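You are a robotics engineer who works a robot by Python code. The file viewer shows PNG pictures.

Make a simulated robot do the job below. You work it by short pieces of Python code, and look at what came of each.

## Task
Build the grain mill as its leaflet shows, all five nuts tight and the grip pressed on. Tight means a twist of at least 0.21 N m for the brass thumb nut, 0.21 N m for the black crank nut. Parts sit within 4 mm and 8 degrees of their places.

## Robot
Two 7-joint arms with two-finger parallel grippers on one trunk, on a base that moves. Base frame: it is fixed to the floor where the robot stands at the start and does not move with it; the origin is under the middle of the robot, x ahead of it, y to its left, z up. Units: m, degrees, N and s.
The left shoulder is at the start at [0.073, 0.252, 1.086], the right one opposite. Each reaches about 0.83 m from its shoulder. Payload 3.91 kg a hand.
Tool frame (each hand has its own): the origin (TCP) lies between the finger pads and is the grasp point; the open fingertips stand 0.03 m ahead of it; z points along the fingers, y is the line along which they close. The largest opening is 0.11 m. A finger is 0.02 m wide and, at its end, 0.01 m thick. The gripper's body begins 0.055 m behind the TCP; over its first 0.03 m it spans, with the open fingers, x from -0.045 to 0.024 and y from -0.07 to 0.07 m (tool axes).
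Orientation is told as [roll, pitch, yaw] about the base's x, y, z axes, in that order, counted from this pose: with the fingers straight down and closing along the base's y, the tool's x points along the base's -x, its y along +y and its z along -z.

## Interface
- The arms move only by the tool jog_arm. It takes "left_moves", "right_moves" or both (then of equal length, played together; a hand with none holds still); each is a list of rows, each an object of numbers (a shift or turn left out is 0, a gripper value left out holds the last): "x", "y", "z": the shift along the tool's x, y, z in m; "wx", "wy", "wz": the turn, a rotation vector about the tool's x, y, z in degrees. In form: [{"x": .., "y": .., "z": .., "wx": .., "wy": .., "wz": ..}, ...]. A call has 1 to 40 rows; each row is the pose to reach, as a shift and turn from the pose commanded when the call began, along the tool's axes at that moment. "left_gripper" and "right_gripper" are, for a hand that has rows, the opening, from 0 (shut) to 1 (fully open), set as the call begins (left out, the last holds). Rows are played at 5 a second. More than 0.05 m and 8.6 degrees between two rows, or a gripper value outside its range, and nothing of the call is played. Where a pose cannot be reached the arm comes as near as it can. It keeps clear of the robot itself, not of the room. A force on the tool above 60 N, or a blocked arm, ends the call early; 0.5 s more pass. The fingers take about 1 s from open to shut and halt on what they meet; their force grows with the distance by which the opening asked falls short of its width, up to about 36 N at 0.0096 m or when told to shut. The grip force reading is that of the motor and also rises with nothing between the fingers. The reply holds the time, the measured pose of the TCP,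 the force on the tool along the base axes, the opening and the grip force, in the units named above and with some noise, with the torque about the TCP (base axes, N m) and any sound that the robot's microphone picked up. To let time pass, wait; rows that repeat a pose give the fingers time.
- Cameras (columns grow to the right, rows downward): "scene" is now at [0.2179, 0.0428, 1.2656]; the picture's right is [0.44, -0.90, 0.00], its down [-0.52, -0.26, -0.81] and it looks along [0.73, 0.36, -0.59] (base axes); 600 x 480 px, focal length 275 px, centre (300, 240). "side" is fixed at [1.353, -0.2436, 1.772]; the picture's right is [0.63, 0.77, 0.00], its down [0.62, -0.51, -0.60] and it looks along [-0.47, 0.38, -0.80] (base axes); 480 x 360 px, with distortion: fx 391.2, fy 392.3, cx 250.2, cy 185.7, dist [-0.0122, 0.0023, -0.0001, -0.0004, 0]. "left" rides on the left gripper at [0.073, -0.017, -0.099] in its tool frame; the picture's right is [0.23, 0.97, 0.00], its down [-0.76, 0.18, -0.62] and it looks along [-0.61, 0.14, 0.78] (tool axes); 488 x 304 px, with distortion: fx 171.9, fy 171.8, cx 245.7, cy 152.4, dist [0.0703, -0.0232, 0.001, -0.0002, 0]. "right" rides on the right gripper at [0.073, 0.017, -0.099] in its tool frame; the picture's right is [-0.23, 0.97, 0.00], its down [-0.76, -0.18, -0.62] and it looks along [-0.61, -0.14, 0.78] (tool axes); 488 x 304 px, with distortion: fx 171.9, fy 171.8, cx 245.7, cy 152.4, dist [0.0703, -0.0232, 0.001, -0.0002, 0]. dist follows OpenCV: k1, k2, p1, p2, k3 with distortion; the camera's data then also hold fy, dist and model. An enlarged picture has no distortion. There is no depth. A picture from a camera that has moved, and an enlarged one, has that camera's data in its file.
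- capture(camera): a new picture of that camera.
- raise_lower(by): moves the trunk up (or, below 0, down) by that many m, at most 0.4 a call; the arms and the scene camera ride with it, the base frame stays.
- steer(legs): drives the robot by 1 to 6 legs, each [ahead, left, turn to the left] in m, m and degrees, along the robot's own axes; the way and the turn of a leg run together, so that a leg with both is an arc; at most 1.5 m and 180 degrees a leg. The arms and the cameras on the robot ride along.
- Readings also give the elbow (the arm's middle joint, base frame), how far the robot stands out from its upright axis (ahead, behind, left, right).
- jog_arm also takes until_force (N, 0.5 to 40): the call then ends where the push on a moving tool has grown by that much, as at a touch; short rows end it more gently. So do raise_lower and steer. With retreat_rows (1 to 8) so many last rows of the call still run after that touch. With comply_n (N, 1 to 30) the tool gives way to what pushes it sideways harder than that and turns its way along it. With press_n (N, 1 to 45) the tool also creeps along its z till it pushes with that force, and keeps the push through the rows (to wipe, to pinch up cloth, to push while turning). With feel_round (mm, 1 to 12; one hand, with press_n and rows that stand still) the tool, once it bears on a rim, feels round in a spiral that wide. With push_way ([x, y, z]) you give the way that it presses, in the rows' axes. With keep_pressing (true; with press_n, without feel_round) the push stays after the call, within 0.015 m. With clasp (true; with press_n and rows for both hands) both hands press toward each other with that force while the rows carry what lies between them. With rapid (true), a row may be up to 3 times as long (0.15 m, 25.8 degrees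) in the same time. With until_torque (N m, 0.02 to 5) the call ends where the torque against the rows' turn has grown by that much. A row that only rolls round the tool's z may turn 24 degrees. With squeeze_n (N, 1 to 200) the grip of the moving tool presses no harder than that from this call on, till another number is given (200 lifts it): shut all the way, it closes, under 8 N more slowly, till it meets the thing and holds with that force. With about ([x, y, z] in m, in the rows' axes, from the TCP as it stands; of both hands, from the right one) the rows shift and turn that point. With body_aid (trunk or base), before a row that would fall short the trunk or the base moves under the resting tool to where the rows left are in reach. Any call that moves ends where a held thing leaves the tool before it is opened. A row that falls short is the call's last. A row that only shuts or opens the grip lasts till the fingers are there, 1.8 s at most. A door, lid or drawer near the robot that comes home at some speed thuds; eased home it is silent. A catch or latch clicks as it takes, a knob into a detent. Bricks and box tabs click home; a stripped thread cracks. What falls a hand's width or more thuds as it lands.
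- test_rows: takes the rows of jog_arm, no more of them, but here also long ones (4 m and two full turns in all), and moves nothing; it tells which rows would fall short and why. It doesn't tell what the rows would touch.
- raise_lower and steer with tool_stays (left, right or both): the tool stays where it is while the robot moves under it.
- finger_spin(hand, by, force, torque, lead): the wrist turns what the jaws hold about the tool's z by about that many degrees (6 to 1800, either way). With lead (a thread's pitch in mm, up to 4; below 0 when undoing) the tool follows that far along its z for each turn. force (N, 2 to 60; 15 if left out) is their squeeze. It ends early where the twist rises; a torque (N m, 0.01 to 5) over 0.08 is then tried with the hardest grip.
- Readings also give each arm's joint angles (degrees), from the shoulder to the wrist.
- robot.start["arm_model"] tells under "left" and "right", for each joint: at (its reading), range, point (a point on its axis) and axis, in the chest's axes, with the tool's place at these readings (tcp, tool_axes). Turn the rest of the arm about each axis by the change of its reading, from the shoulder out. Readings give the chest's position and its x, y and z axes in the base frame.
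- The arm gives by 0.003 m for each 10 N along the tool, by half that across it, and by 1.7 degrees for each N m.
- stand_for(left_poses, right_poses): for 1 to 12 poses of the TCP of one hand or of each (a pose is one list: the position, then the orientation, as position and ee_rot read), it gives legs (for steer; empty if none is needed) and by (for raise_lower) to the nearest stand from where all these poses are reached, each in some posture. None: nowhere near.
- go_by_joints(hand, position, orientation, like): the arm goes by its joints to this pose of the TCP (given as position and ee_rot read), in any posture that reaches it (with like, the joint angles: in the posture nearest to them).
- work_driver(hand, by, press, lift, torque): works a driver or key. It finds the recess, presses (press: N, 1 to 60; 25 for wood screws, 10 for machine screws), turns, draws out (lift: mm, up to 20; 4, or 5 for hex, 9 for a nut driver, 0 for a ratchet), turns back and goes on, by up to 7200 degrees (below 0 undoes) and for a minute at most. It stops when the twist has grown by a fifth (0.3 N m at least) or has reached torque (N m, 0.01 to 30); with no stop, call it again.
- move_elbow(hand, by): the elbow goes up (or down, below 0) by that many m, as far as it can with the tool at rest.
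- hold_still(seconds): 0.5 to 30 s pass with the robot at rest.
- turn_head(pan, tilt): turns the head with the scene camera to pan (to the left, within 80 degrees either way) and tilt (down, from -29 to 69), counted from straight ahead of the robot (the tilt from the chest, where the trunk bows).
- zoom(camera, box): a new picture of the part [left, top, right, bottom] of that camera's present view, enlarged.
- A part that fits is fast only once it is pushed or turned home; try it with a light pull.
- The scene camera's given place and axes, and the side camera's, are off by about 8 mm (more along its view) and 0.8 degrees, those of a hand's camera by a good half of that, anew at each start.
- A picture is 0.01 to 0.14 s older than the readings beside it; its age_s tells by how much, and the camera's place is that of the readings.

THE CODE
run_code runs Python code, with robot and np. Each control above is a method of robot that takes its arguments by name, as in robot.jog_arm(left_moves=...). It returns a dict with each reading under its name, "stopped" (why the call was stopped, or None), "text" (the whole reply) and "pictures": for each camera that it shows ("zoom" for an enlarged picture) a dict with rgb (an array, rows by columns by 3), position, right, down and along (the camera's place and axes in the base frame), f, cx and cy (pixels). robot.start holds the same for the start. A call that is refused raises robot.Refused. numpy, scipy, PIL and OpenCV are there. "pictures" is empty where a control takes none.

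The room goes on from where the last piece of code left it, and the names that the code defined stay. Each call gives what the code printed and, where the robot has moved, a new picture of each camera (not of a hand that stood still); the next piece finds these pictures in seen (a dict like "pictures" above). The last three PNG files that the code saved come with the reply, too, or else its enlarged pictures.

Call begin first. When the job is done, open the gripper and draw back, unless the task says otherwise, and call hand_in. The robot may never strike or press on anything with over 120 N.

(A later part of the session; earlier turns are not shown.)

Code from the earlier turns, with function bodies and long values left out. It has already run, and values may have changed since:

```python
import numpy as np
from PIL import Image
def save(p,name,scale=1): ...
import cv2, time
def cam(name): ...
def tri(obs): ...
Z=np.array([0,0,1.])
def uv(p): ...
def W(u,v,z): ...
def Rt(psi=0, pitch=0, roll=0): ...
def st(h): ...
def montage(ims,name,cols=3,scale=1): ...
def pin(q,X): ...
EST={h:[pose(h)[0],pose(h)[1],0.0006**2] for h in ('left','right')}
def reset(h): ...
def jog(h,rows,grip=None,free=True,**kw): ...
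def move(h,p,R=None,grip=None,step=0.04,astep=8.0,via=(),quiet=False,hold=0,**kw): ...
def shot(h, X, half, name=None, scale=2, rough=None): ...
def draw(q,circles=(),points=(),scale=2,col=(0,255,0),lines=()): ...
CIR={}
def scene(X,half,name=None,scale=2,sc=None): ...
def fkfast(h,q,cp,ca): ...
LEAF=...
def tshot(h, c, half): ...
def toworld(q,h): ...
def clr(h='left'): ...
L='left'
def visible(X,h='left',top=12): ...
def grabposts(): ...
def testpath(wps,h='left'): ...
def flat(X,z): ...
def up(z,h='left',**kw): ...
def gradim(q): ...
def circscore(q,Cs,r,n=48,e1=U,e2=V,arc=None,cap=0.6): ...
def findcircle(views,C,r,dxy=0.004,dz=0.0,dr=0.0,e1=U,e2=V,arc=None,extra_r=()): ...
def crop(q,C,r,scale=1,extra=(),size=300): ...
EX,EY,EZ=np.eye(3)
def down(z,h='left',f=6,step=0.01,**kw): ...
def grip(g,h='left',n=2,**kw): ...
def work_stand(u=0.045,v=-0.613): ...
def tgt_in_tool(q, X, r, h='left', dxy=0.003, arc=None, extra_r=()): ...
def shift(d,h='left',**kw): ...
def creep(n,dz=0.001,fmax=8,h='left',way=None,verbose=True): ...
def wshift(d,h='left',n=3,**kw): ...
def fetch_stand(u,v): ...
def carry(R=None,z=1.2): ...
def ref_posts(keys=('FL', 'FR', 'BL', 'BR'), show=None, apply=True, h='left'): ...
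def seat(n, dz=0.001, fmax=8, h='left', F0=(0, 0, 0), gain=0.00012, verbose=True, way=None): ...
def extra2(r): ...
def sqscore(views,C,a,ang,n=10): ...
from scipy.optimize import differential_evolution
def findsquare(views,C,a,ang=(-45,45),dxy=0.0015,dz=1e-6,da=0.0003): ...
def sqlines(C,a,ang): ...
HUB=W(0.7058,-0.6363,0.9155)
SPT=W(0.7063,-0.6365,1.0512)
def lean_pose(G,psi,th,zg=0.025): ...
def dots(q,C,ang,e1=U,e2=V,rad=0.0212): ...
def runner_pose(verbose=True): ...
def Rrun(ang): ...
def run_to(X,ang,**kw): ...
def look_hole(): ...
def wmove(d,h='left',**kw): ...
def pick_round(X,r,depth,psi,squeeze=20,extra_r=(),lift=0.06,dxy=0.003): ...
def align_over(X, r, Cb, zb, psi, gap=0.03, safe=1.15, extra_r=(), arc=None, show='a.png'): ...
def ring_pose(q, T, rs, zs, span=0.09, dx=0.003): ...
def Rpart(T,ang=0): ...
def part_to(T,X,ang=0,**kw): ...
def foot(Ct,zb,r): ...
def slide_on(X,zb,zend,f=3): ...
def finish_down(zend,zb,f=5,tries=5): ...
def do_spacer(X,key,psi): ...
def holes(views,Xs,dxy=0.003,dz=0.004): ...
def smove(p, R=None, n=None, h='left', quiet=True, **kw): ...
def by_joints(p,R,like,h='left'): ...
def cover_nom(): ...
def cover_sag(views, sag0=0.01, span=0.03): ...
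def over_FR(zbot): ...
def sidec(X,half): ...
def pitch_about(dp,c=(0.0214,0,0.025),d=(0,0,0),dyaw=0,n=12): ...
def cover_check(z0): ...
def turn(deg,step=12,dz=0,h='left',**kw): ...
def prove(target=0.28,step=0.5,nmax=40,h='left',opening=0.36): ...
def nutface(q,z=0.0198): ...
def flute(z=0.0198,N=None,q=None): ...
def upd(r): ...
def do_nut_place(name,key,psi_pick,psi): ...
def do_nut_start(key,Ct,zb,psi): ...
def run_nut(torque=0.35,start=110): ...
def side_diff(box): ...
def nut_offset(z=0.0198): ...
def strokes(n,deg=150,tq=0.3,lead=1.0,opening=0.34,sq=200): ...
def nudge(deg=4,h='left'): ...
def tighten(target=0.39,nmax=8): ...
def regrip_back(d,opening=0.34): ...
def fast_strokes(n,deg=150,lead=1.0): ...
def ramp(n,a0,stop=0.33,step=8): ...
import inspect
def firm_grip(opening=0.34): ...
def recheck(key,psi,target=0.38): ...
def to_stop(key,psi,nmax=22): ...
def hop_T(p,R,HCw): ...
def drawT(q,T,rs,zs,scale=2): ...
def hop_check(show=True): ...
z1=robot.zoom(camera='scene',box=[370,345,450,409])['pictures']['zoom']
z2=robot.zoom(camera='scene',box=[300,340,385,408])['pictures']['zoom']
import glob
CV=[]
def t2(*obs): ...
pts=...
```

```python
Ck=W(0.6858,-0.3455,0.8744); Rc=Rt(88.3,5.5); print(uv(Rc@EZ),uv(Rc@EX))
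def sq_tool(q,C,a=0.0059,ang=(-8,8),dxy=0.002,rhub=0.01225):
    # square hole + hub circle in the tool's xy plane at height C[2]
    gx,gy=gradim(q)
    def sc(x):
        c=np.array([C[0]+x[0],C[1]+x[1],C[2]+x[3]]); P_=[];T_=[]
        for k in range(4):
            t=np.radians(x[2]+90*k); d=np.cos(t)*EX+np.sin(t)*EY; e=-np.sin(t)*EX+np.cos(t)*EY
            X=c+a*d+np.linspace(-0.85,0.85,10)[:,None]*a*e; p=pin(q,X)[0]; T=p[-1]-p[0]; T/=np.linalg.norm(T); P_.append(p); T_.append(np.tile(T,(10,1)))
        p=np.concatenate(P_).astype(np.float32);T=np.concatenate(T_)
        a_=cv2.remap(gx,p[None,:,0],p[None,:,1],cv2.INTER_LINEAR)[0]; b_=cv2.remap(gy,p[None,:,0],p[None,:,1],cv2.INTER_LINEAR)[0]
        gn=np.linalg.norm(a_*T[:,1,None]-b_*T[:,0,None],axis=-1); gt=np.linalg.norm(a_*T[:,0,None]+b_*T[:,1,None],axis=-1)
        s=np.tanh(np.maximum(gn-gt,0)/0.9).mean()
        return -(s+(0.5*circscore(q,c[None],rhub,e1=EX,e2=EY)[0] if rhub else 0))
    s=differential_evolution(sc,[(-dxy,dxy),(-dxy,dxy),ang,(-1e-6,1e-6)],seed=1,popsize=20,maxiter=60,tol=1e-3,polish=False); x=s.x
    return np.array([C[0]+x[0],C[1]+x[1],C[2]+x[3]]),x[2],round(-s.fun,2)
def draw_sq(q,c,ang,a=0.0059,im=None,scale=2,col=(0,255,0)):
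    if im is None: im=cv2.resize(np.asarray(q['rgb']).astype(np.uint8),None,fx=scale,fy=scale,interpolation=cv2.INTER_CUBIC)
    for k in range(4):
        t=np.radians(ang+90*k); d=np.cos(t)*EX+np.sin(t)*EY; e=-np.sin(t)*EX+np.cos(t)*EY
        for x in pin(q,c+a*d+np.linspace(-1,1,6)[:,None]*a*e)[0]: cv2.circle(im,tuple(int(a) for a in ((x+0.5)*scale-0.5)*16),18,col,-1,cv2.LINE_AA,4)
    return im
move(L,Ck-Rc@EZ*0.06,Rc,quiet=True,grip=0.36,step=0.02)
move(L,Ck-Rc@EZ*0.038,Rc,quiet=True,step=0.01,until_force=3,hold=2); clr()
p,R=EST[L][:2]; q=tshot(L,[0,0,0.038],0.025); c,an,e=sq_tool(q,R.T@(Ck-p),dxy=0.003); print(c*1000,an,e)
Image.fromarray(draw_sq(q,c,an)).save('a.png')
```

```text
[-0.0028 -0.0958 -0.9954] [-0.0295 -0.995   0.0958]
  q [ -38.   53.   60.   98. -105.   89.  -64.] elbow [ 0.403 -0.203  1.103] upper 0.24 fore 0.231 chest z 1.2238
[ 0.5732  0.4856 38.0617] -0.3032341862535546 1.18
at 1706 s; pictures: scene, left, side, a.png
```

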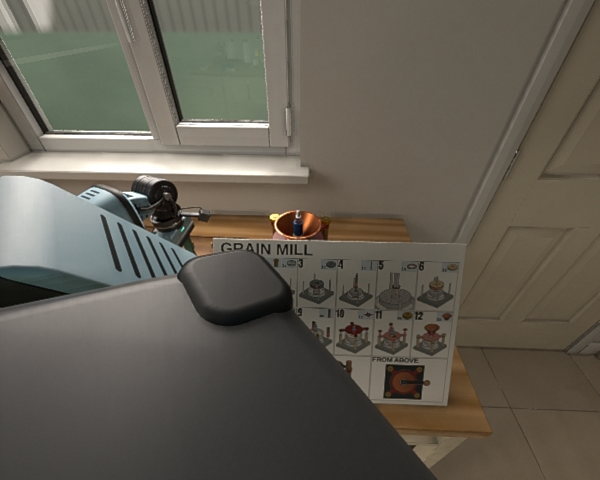

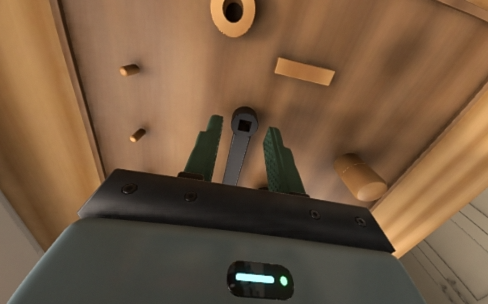

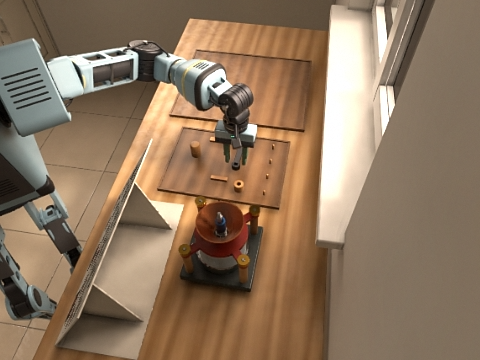

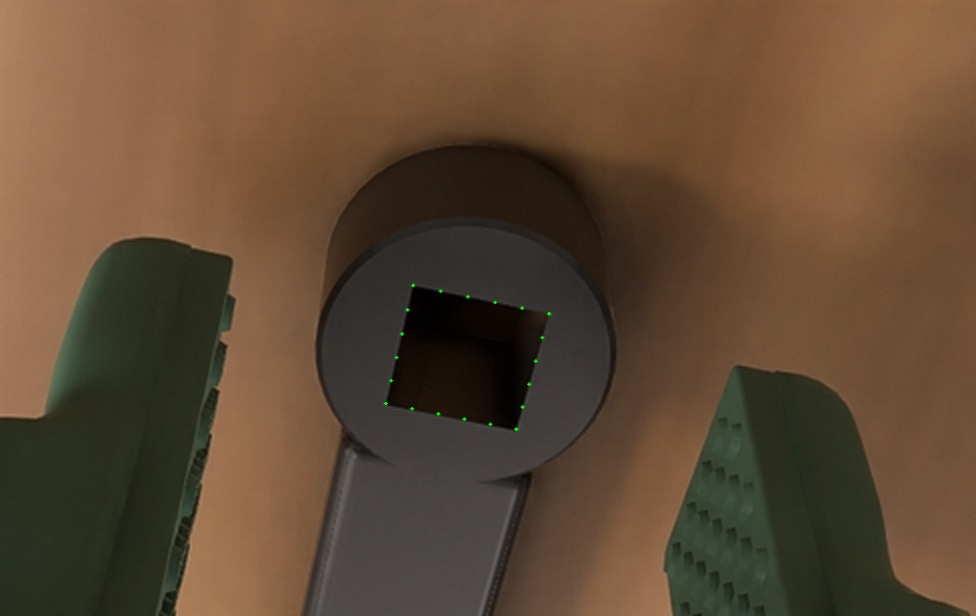

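```python
shift([c[0],c[1],0])
r=move(L,EST[L][0]+EST[L][1]@EZ*(c[2]-0.018),step=0.004,until_force=3,quiet=True,hold=1); st(L)
q0=tshot(L,[0,0,0.025],0.025); c0,an0,e=sq_tool(q0,np.array([0,0,0.018])); print(c0*1000,an0,e)
assert not r['stopped'] and np.linalg.norm(c0[:2])<0.0015
grip(0,squeeze_n=30,n=5); grip(0,squeeze_n=200,n=2)
q1=tshot(L,[0,0,0.025],0.025); c1,an1,e=sq_tool(q1,c0); print(c1*1000,an1,e); f1=cam('left')
wmove(Z*0.04,step=0.006,hold=2)
q2=tshot(L,[0,0,0.025],0.025); c2,an2,e=sq_tool(q2,c0); print(c2*1000,an2,e)
montage([draw_sq(q1,c1,an1),draw_sq(q2,c2,an2)],'a.png',1)
print(upd(robot.hold_still(seconds=1))['left_contact_force'])
```

```text
left uvz [ 0.6854 -0.3435  0.8915] rpy [-0.1  5.8 88.1] F [ 0.2  0.2 -0.2] M [ 0.04 -0.02  0.  ] w 0.0394 gf 0.0
[ 0.2119  0.0612 17.9995] -0.3830653399801429 1.17
left uvz [ 0.6854 -0.3434  0.8914] rpy [-0.1  5.8 88.2] F [ 0.1  0.2 -0.1] M [ 0.02  0.01 -0.01] w 0.0246 gf 27.9
  >> left joints allow a turn about the tool's z of: [110.0, -250.0]
left uvz [ 0.6854 -0.3434  0.8914] rpy [-0.1  5.8 88.2] F [-0.7  0.5  0.9] M [-0.03 -0.02 -0.01] w 0.0245 gf 35.9
  >> left joints allow a turn about the tool's z of: [110.0, -250.0]
[-0.0398  0.2336 17.9986] -0.251497175781199 1.06
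left uvz [ 0.6861 -0.3439  0.9325] rpy [-0.1  5.8 88.2] F [ 0.1 -0.3 -1. ] M [-0.01 -0.01 -0.03] w 0.0245 gf 35.0
  >> left joints allow a turn about the tool's z of: [110.0, -240.0]
[ 0.1967  0.2324 17.9993] -0.18414157646646245 1.0
[0.0, 0.2, 0.2]
at 1713 s; pictures: scene, left, side, a.png
```

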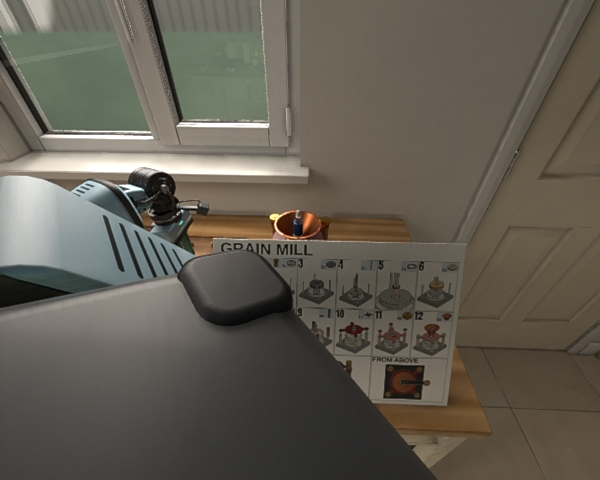

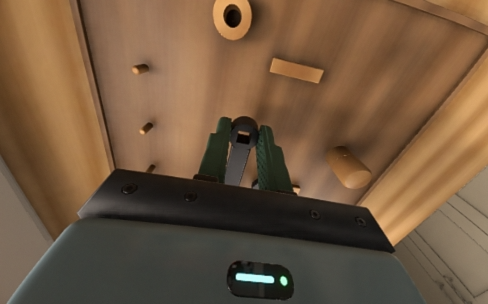

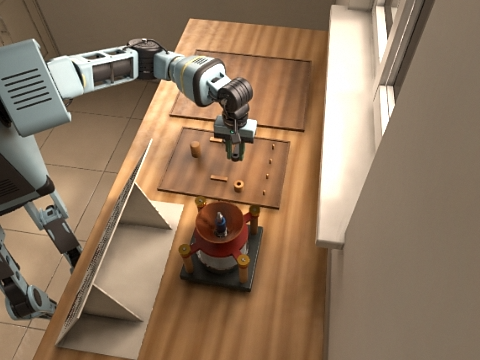

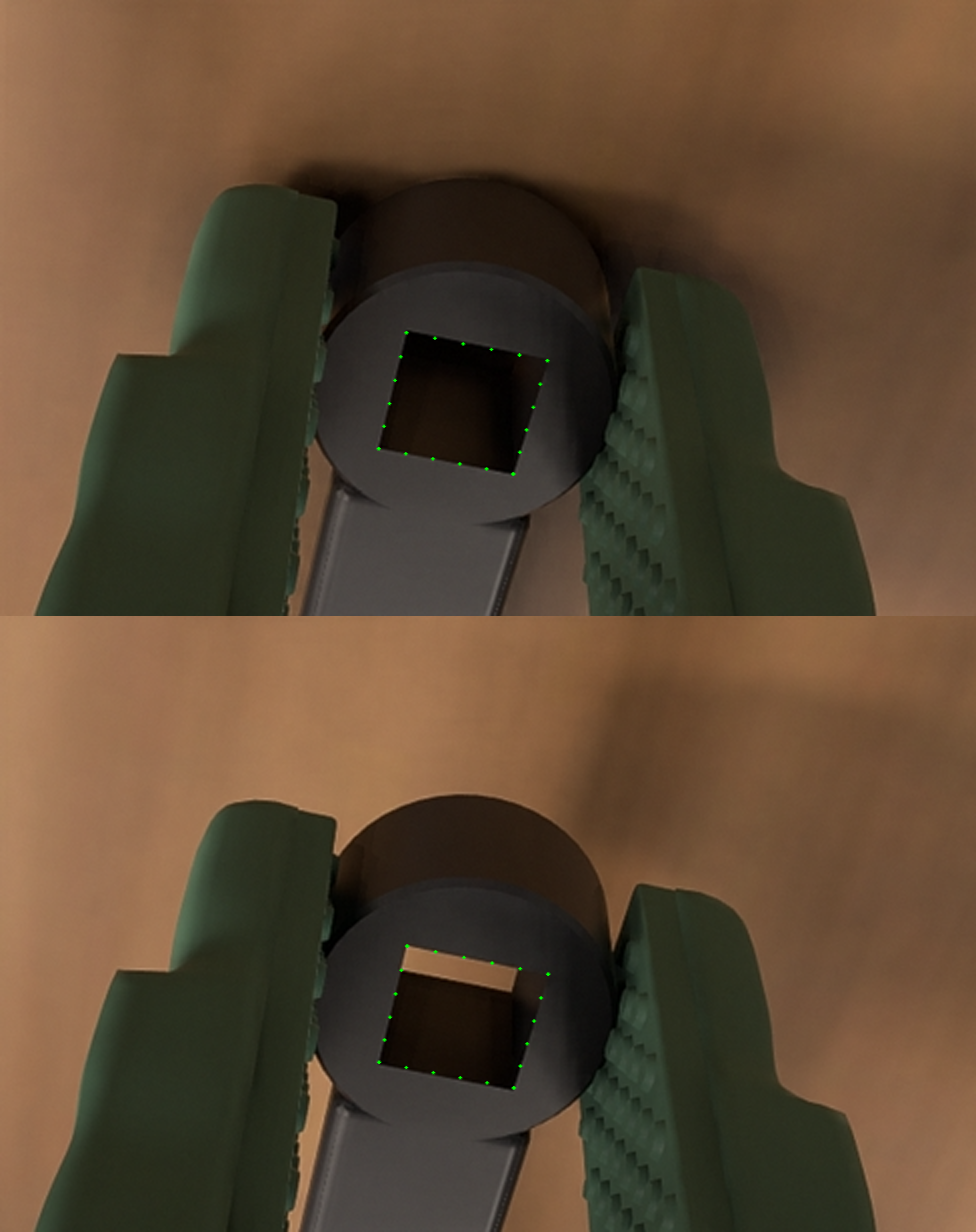

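```python
cK=c2.copy(); aK=an2; zbK=0.018+0.015
up(1.05,step=0.03); move(L,W(0.70,-0.42,1.19),Rt(90),quiet=True,step=0.03); clr()
r=upd(robot.move_elbow(hand='left',by=0.06)); reset(L); clr()
move(L,flat(HUB,1.19),Rt(90),quiet=True,step=0.03); clr()
t=testpath([(flat(HUB,1.19),Rt(180)),(flat(HUB,1.19),Rt(270)),(flat(HUB,1.05),Rt(270))]); print(t)
```

```text
off by [ -2.7  12.3 -25.1]
  q [-65.  73. 109. 100. -87. 116. -44.] elbow [ 0.483 -0.23   1.218] upper 0.229 fore 0.262 chest z 1.2237
  q [-65.  73. 109. 100. -87. 116. -45.] elbow [ 0.483 -0.23   1.218] upper 0.229 fore 0.262 chest z 1.2237
off by [ -4.9 142.5 -15.7]
  q [-64.  84. 107. 101. -86. 115. -33.] elbow [ 0.527 -0.276  1.226] upper 0.204 fore 0.231 chest z 1.2237
left hand would fall short: row 10, 11, 12 (row 10: joint 6, 7 at its end (1 is at the shoulder); short by 0.001 m and 27.0 degrees; another posture of the arm reaches the last pose; with body_aid the robot looks for a place from which the rows are in reach)
at 1718 s; pictures: scene, left, side
```

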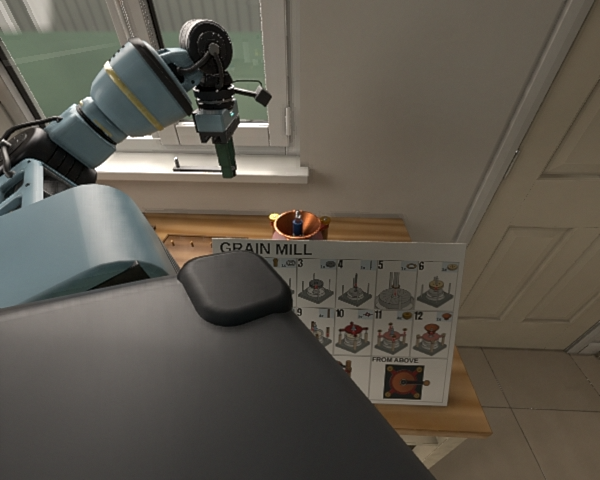

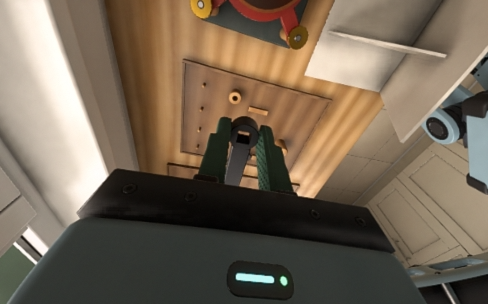

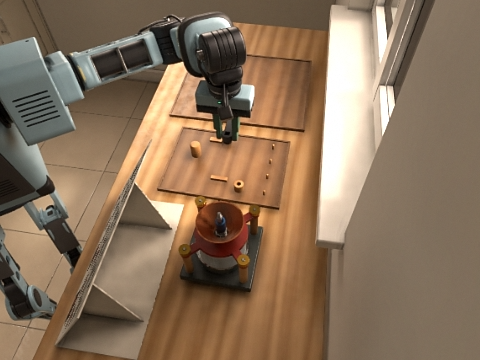

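```python
reset(L); st(L)
move(L,flat(EST[L][0],1.14),Rt(90),quiet=True,step=0.02); clr()
print(testpath([(flat(HUB,1.14),Rt(90))]))
move(L,flat(HUB,1.14),Rt(90),quiet=True,step=0.02); clr()
r=upd(robot.move_elbow(hand='left',by=0.05)); reset(L); clr(); st(L)
t=testpath([(flat(HUB,1.14),Rt(180)),(flat(HUB,1.14),Rt(270)),(flat(HUB,1.05),Rt(270))]); print(t)
print([ (j['at'],j['range']) for j in robot.start['arm_model']['left']['joints']] if 'joints' in robot.start['arm_model']['left'] else robot.start['arm_model']['left'].keys())
```

```text
left uvz [ 0.7009 -0.4938  1.1743] rpy [-0.3  0.8 89.6] F [-0.8 -0.4 -0.4] M [-0.03 -0.02  0.03] w 0.0245 gf 35.3
  q [-65.  82. 103. 102. -86. 110. -32.] elbow [ 0.521 -0.268  1.222] upper 0.207 fore 0.223 chest z 1.2237
every row is in reach
  q [-64. 103.  98.  96. -86. 106. -19.] elbow [ 0.581 -0.366  1.238] upper 0.159 fore 0.186 chest z 1.2233
  q [-64. 103.  98.  96. -86. 106. -19.] elbow [ 0.581 -0.366  1.238] upper 0.16 fore 0.187 chest z 1.2233
left uvz [ 0.7066 -0.6344  1.1391] rpy [-0.2  0.3 90.4] F [ 0.  -0.7 -0.1] M [-0.03 -0.01  0.04] w 0.0245 gf 35.9
every row is in reach
dict_keys(['at', 'range', 'point', 'axis', 'slides', 'tcp', 'tool_axes'])
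at 1722 s; pictures: scene, left, side
```

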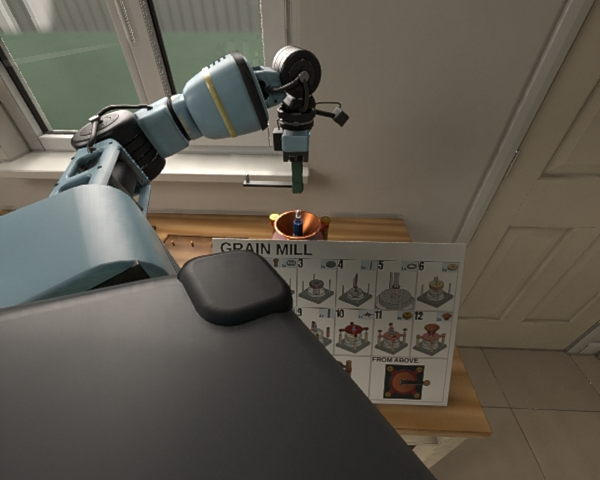

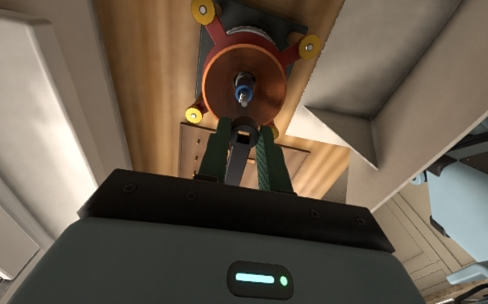

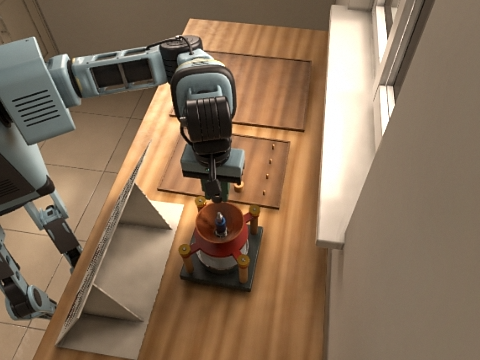

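```python
smove(flat(HUB,1.14),Rt(180),n=22); smove(flat(HUB,1.14),Rt(269),n=22); clr(); st(L)
move(L,flat(SPT,1.0512+zbK+0.022),Rt(269),quiet=True,step=0.01,hold=2); clr()
q=tshot(L,[0,0,0.045],0.03); c,an,e=sq_tool(q,cK); print('hole',c*1000,an,e)
p,R=EST[L][:2]; Ctip,e=tgt_in_tool(q,SPT,0.003); print('tip',Ctip*1000,e)
cs,as_,e=sq_tool(q,R.T@(flat(SPT,1.0345)-p),a=0.0055,ang=(-45,45),rhub=0); print('square',cs*1000,as_,e)
im=draw_sq(q,c,an); im=draw_sq(q,cs,as_,a=0.0055,im=im,col=(255,255,0)); Image.fromarray(im).save('a.png')
save(scene(W(0.706,-0.69,1.08),0.07),'b.png',1.5)
```

```text
q [-49. 103.  80.  95. -83. 103. 159.] elbow [ 0.579 -0.365  1.256] upper 0.169 fore 0.197 chest z 1.2233
left uvz [ 0.7068 -0.6366  1.1407] rpy [ -0.2  -0.1 -91.1] F [-0.8  0.8  0.3] M [ 0.   -0.01 -0.01] w 0.0245 gf 35.0
  q [-51. 102.  77.  97. -84.  98. 159.] elbow [ 0.578 -0.36   1.248] upper 0.167 fore 0.187 chest z 1.2233
hole [ 0.1219  0.2429 17.9985] 0.39427652260081736 0.92
tip [ 1.2981  0.661  54.1646] 0.24
square [-0.4634  0.9118 70.8644] -3.2578185766302834 0.7
at 1733 s; pictures: scene, left, side, a.png, b.png
```

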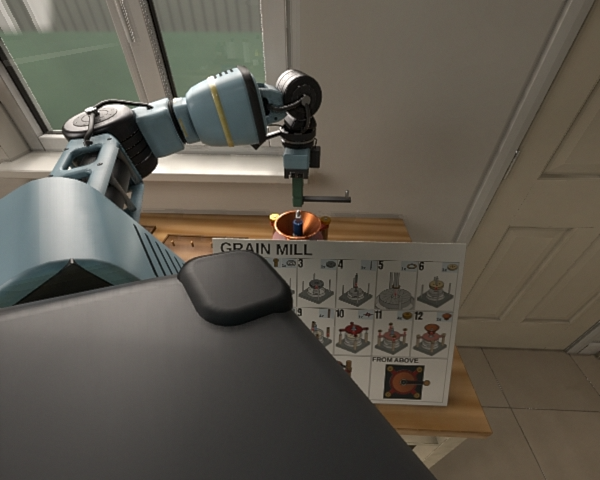

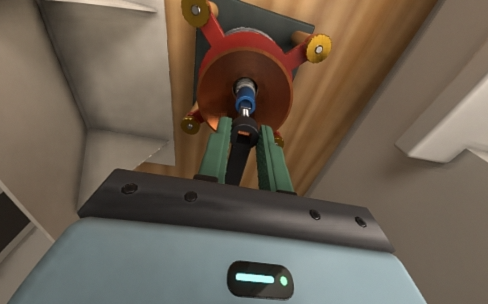

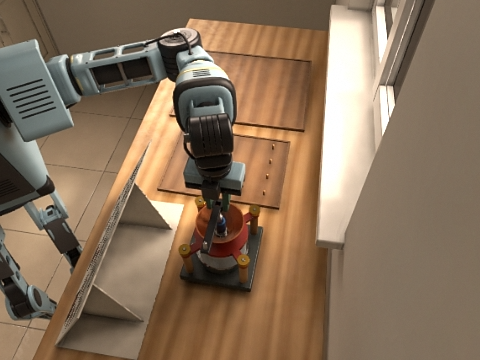

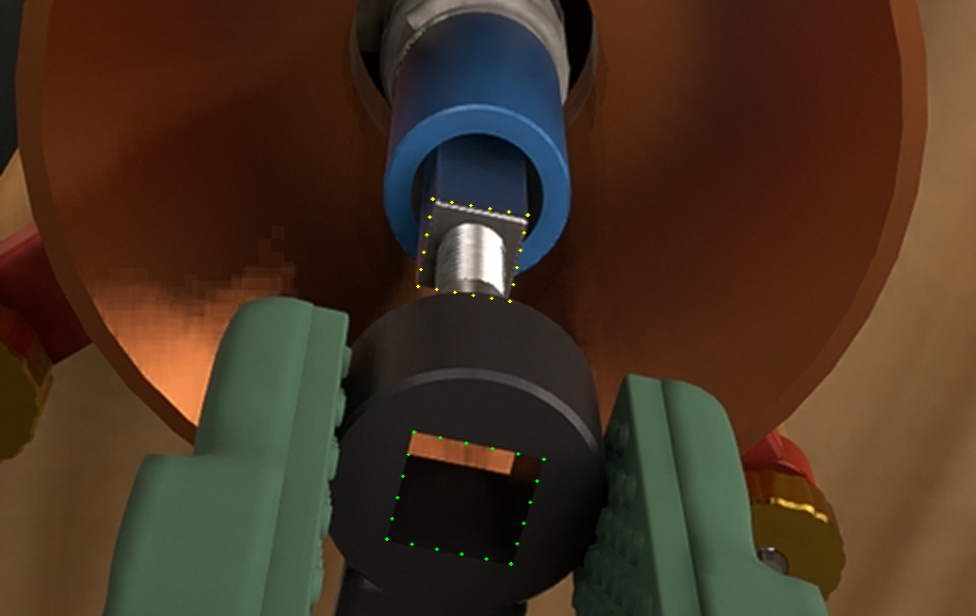

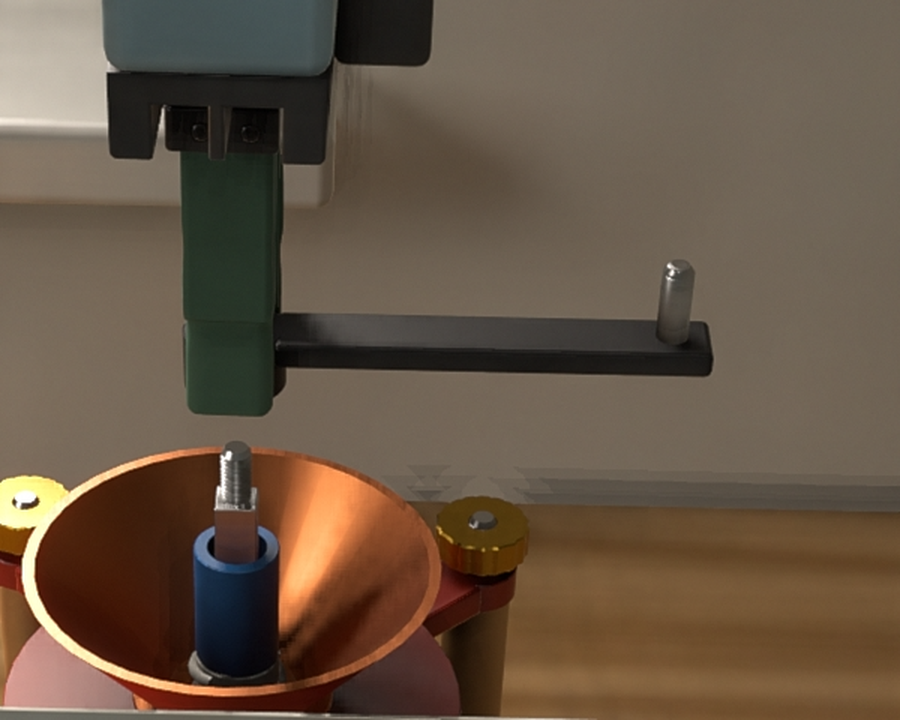

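```python
def bp(q,x,y,z,s=2):
    x=(x+0.5)/s-0.5; y=(y+0.5)/s-0.5; d=q['along']+q['right']*(x-q['cx'])/q['f']+q['down']*(y-q['cy'])/q['f']; o=q['position']; return o+d*(z-o[2])/d[2]
A,B=bp(q,437,203,0.0709),bp(q,527,221,0.0709); d=B-A; print(A*1000,B*1000,np.degrees(np.arctan2(-d[0],d[1])))
A,B=bp(q,414,433,0.018),bp(q,544,459,0.018); d=B-A; print(A*1000,B*1000,np.degrees(np.arctan2(-d[0],d[1])))
p,R=EST[L][:2]; pinw=p+R@np.array([cK[0]-0.1095,cK[1],0.018-0.0205]); print(uv(pinw))
sc_=scene(pinw,0.04); sd_=sidec(pinw,0.04); qq=tshot(L,[0,0,0.071],0.014)
montage([draw(sc_,points=[pinw],scale=1),draw(sd_,points=[pinw],scale=1)],'a.png',2); save(qq,'b.png',2)
```

```text
[ 4.3132 -4.2599 70.9   ] [ 4.5625  6.2485 70.9   ] -1.358972664290908
[ 5.945  -5.5647 18.    ] [ 5.976   6.2325 18.    ] -0.15055836066813427
[ 0.7045 -0.7456  1.1077]
at 1733 s; pictures: a.png, b.png
```

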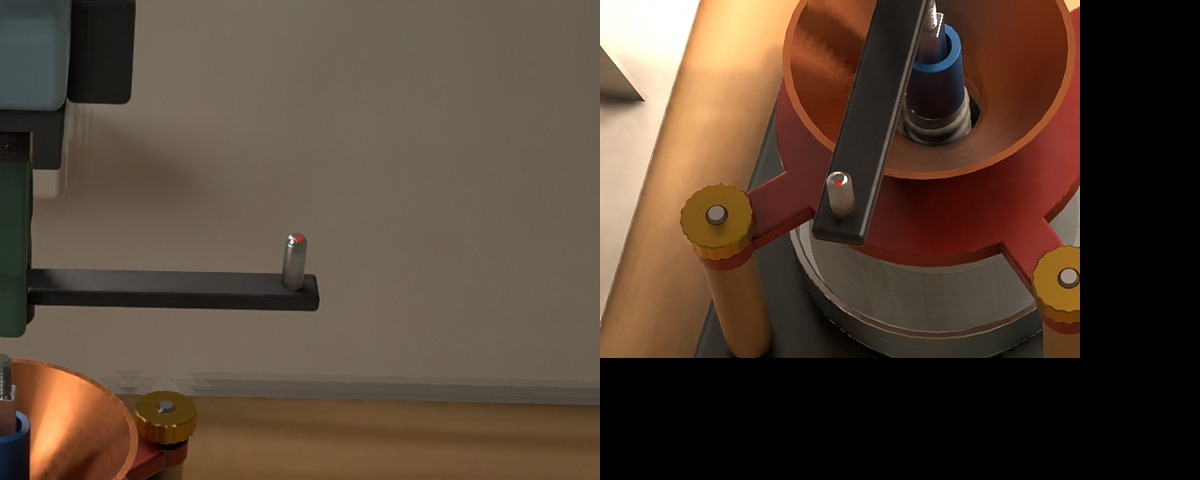

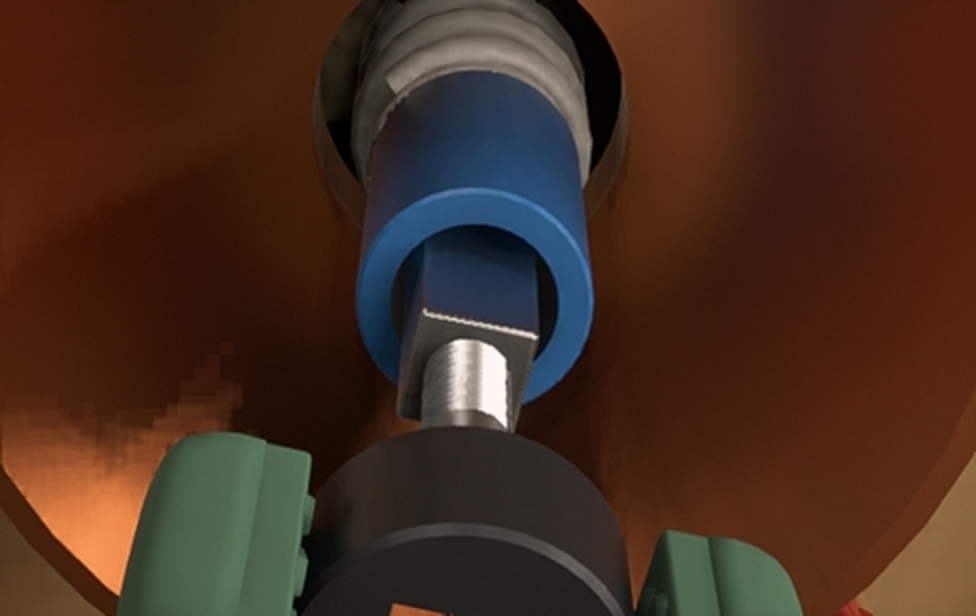

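```python
jog(L,[{'x':-0.0006,'y':0.00065,'wz':-1.5}]*2)
r=move(L,flat(EST[L][0],1.0345+zbK+0.004),step=0.004,until_force=3,quiet=True,hold=1); st(L)
q=tshot(L,[0,0,0.025],0.02); save(q,'a.png',2)
if not r['stopped']:
    r=wmove(-Z*0.022,step=0.001,until_force=3,quiet=True); st(L); print('hub bottom',EST[L][0][2]-zbK); clr()
    save(tshot(L,[0,0,0.02],0.025),'b.png',2)
```

```text
left uvz [ 0.7065 -0.6368  1.0722] rpy [ -0.2   0.2 -89.6] F [-0.1 -0.1 -0.4] M [ 0.02  0.01 -0.03] w 0.0245 gf 36.0
STOPPED: stopped in row 22 (left hand): the force on the tool changed by as much as was asked; the commanded pose now lies on the row's line, as far along as the tool got
left uvz [ 0.7062 -0.6377  1.0531] rpy [ -0.2   0.3 -89.6] F [0.2 0.5 0.1] M [ 0.04 -0.02  0.01] w 0.0245 gf 35.0
hub bottom 1.0201
  q [-54. 101.  72.  98. -86.  91. 161.] elbow [ 0.577 -0.357  1.239] upper 0.164 fore 0.17 chest z 1.2233
at 1740 s; pictures: scene, left, side, a.png, b.png
```

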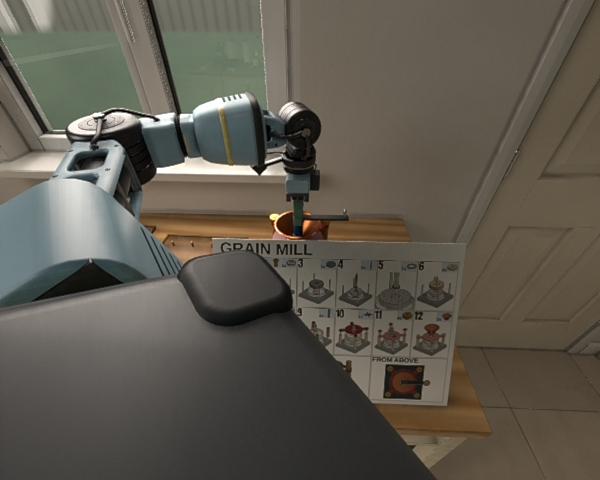

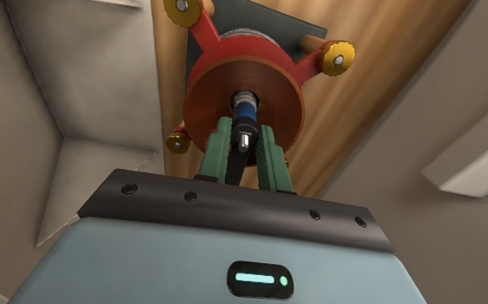

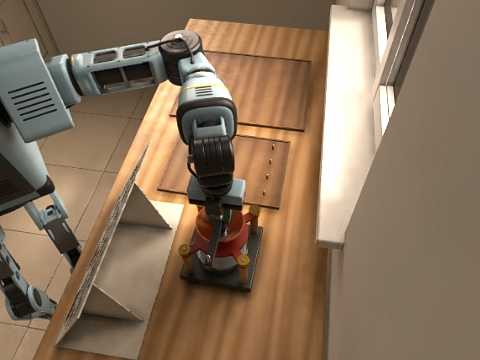

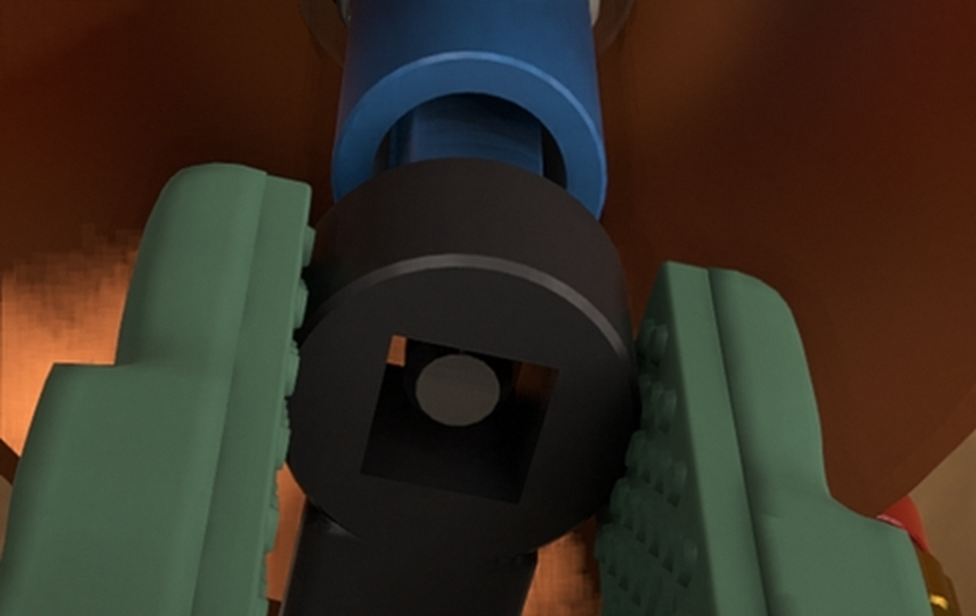

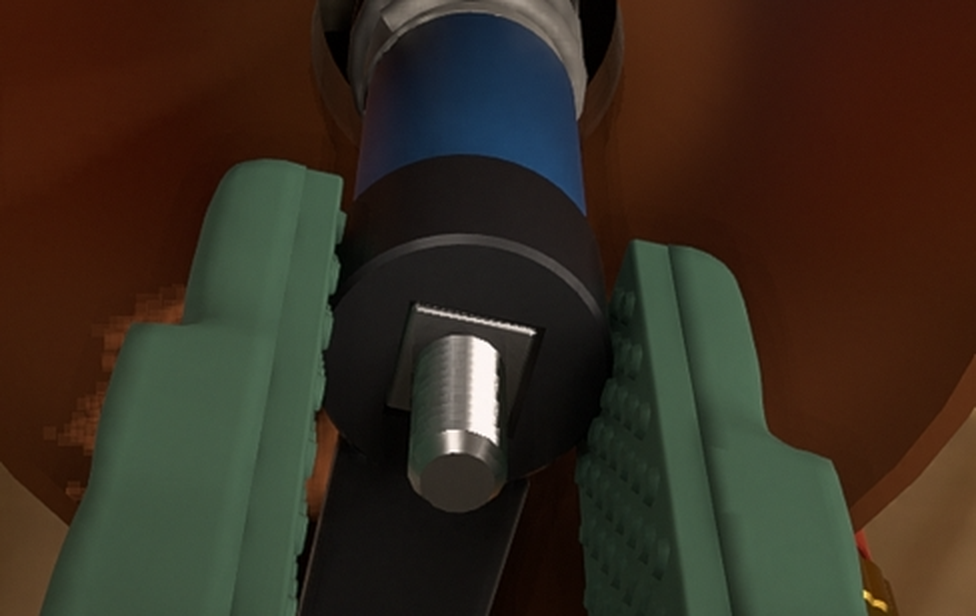

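```python
seat(2,dz=0.0005,fmax=5); wshift(Z*0.0007,free=False)
tot=0
for i in range(5):
    r=jog(L,[{'wz':1.5},{'wz':3}],free=False); tot+=3; print(tot,'Mz',r['left_moment'][2],np.round(uv(r['left_contact_force']),1))
    if abs(r['left_moment'][2])>0.15: break
qa=tshot(L,[0,0,0.02],0.025)
for i in range(tot//3):
    r=jog(L,[{'wz':-1.5},{'wz':-3}],free=False); print('back Mz',r['left_moment'][2])
qb=tshot(L,[0,0,0.02],0.025); montage([qa,qb],'a.png',2,scale=1.3); st(L)
```

```text
cmd [ 0.7062 -0.6377  1.0526] meas [ 0.7062 -0.6376  1.0531] F [ 0.5  0.5 -0.1] M [ 0.02 -0.02  0.01] 0.0245
  cmd [ 0.7062 -0.6377  1.0521] meas [ 0.7062 -0.6376  1.0531] F [ 0.1  0.2 -0.2] M [ 0.06 -0.   -0.01] 0.0245
3 Mz 0.03 [-1.   0.7  0.2]
6 Mz 0.03 [-0.4  0.1  0.1]
9 Mz 0.06 [-0.   0.3 -0.2]
12 Mz 0.02 [-0.2  0.6  0.3]
15 Mz 0.01 [-0.   0.8 -0.3]
back Mz 0.01
back Mz -0.01
back Mz 0.01
back Mz -0.03
back Mz -0.02
left uvz [ 0.7056 -0.6372  1.0531] rpy [ -0.    0.1 -89.5] F [-1.9  0.6 -0.5] M [ 0.08 -0.02 -0.02] w 0.0245 gf 35.3
at 1750 s; pictures: scene, side, a.png
```

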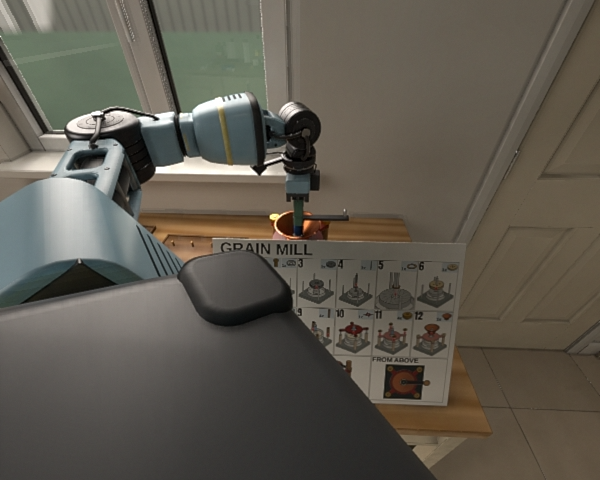

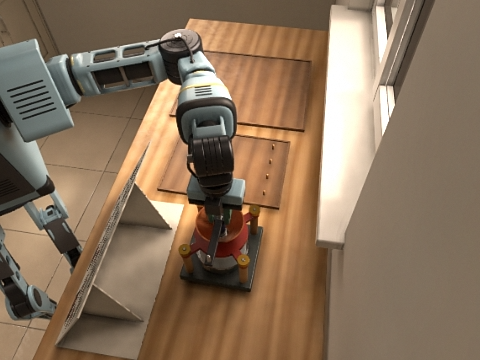

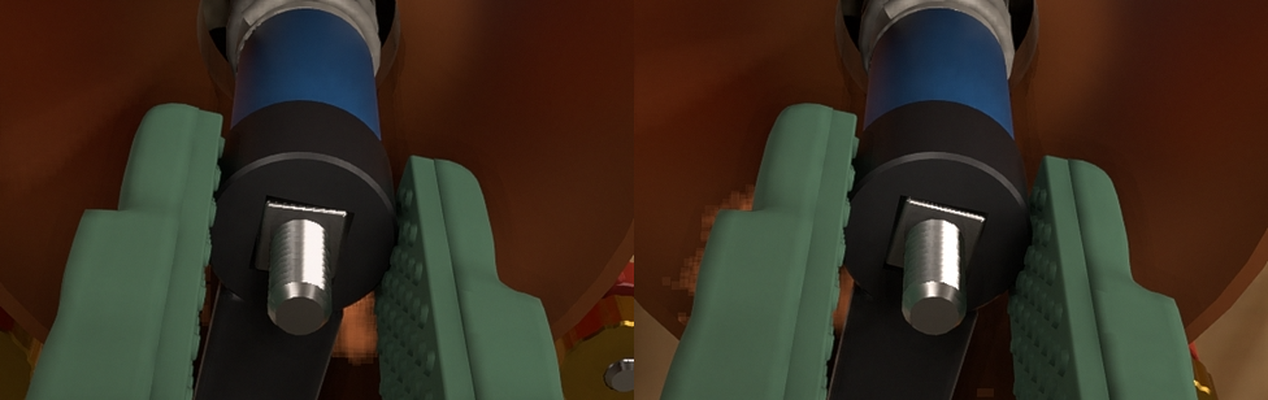

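```python
grip(0.36,n=3); r=move(L,flat(EST[L][0],1.13),step=0.012,until_force=3,quiet=True); 
move(L,flat(HUB,1.14),Rt(180),quiet=True); move(L,flat(HUB,1.14),Rt(90),quiet=True); clr()
print(r['text'])
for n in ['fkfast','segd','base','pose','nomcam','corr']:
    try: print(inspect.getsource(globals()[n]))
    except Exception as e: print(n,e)
print([uv(x) for x in LEAF]); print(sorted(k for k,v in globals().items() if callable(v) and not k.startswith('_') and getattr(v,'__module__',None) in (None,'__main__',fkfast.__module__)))
print(robot.start['arm_model']['right'])
```

```text
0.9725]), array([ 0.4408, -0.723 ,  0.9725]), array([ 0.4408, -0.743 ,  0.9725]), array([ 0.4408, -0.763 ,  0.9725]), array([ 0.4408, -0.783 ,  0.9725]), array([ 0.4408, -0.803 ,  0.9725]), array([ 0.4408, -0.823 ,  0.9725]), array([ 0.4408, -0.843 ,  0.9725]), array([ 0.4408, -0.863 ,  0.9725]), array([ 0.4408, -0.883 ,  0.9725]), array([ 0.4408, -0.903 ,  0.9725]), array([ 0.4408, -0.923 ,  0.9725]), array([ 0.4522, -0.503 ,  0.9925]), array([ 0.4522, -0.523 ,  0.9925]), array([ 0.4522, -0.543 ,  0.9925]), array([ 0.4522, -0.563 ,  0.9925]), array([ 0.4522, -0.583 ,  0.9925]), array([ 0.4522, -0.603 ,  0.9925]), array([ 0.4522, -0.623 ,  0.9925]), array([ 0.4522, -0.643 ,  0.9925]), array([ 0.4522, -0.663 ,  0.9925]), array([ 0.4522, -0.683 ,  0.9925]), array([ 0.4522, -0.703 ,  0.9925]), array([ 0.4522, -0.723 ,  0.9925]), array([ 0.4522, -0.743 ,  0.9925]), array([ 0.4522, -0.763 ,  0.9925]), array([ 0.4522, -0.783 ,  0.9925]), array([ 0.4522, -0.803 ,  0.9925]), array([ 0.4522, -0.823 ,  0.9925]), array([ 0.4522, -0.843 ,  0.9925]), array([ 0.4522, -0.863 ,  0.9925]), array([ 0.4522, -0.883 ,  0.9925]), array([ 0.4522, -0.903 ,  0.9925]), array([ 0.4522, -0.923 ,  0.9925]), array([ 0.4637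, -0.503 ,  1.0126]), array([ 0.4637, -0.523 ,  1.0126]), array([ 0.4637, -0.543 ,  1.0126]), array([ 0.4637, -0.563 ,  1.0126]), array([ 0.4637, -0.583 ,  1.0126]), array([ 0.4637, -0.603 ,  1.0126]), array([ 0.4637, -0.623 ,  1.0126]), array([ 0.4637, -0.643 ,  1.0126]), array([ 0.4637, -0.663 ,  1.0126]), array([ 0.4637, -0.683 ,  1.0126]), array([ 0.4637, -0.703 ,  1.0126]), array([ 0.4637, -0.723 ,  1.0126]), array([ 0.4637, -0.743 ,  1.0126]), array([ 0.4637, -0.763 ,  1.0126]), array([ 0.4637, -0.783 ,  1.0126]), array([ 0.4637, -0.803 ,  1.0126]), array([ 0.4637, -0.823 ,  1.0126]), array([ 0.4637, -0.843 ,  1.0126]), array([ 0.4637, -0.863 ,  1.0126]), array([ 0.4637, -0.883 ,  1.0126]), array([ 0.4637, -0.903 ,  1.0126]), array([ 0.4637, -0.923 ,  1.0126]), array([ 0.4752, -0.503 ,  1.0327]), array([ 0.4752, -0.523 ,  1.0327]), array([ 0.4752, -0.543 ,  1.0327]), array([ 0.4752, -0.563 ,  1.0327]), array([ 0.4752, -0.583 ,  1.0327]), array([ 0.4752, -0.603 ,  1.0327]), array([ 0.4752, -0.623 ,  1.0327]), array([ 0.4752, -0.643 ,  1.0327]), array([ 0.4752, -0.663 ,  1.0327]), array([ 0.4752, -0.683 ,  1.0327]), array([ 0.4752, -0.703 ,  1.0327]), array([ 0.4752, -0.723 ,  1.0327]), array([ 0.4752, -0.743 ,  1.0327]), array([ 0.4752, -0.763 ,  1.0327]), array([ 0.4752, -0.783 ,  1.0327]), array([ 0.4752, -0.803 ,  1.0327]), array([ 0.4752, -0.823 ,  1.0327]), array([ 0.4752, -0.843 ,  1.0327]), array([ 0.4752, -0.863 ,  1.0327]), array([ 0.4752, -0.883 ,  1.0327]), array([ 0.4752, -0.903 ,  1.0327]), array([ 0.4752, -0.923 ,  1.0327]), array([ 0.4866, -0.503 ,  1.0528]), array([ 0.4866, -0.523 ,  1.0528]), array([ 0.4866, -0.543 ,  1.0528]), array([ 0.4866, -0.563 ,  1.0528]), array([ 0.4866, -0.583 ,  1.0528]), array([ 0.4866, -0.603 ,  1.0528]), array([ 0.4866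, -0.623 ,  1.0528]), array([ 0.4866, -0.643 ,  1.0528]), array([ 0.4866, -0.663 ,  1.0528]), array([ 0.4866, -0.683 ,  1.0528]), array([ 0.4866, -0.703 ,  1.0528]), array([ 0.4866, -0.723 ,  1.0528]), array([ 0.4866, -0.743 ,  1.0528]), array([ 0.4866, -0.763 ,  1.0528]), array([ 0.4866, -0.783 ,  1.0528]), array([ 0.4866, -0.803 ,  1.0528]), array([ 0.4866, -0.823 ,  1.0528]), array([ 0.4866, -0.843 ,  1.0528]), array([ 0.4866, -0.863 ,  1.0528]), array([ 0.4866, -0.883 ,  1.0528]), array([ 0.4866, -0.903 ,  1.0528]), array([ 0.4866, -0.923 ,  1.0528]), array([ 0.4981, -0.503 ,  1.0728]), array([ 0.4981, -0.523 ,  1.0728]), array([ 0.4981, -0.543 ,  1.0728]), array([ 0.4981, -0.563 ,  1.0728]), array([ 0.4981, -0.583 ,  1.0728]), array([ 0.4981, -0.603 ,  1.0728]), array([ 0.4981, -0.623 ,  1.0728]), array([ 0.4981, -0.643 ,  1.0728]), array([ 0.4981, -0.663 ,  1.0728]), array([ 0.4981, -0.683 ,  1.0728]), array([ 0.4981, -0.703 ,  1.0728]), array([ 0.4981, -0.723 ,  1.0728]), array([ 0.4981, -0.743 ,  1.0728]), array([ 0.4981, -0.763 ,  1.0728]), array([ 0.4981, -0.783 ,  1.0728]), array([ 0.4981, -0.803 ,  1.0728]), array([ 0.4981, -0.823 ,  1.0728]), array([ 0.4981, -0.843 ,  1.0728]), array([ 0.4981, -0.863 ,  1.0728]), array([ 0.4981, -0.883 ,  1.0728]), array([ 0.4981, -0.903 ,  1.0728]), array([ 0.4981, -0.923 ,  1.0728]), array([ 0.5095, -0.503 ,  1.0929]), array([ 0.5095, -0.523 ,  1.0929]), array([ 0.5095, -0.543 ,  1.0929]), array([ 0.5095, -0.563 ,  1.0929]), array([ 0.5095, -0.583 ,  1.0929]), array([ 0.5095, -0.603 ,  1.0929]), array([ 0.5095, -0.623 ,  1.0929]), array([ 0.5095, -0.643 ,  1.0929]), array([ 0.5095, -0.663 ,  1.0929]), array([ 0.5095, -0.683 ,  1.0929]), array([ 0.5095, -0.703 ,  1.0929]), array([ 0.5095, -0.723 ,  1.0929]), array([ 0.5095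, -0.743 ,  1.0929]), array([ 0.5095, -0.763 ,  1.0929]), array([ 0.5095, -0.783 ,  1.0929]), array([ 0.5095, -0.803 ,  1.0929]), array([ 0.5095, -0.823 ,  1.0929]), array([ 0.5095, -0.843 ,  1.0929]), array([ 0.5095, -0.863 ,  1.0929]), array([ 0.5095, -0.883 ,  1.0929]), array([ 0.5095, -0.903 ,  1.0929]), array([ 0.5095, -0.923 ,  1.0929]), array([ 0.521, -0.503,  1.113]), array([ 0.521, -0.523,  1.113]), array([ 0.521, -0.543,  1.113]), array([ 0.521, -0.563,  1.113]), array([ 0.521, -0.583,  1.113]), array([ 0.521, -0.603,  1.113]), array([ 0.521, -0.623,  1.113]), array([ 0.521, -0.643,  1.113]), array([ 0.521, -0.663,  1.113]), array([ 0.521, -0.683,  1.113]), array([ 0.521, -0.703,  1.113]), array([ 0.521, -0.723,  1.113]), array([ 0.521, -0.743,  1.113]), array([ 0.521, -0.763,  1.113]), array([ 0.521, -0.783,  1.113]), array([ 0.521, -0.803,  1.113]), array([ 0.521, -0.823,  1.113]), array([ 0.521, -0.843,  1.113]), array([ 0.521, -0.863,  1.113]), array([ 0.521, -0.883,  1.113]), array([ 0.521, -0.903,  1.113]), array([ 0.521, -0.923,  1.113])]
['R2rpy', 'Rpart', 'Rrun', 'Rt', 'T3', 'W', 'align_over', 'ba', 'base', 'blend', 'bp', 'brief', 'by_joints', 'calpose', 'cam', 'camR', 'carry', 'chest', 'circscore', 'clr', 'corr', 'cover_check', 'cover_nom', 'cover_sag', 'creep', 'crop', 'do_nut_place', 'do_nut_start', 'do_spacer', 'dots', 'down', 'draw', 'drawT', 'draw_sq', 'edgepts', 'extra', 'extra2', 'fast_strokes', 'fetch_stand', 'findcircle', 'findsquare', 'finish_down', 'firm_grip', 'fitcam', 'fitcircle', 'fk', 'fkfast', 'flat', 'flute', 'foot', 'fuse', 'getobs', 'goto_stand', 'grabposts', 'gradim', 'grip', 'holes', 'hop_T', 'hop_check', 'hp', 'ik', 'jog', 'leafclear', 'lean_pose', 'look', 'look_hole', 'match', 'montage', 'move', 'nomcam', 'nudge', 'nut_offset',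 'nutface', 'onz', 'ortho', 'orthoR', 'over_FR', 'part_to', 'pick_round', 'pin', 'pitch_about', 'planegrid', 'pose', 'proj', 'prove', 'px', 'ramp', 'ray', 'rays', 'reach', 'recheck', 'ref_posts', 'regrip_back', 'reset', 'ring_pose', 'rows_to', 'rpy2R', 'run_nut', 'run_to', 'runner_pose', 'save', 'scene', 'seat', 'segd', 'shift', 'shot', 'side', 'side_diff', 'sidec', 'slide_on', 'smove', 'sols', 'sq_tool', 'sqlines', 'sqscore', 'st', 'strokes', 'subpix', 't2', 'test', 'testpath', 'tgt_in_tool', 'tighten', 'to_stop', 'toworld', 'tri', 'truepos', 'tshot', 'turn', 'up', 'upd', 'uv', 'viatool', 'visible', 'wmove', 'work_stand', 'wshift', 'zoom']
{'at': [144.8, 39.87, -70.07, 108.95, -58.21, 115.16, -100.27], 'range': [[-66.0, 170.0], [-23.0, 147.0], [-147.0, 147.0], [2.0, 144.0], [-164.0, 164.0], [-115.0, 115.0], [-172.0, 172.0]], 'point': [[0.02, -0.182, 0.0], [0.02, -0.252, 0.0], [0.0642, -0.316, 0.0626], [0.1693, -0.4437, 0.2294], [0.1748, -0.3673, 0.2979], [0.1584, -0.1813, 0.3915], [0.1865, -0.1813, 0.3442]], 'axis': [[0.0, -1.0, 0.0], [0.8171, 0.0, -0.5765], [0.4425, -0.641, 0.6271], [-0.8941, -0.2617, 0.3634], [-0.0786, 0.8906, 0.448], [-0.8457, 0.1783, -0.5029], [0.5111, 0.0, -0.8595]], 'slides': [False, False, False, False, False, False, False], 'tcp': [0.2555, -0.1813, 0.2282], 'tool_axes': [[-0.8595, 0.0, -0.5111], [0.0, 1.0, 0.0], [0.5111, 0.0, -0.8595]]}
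at 1760 s; pictures: scene, left, side
```

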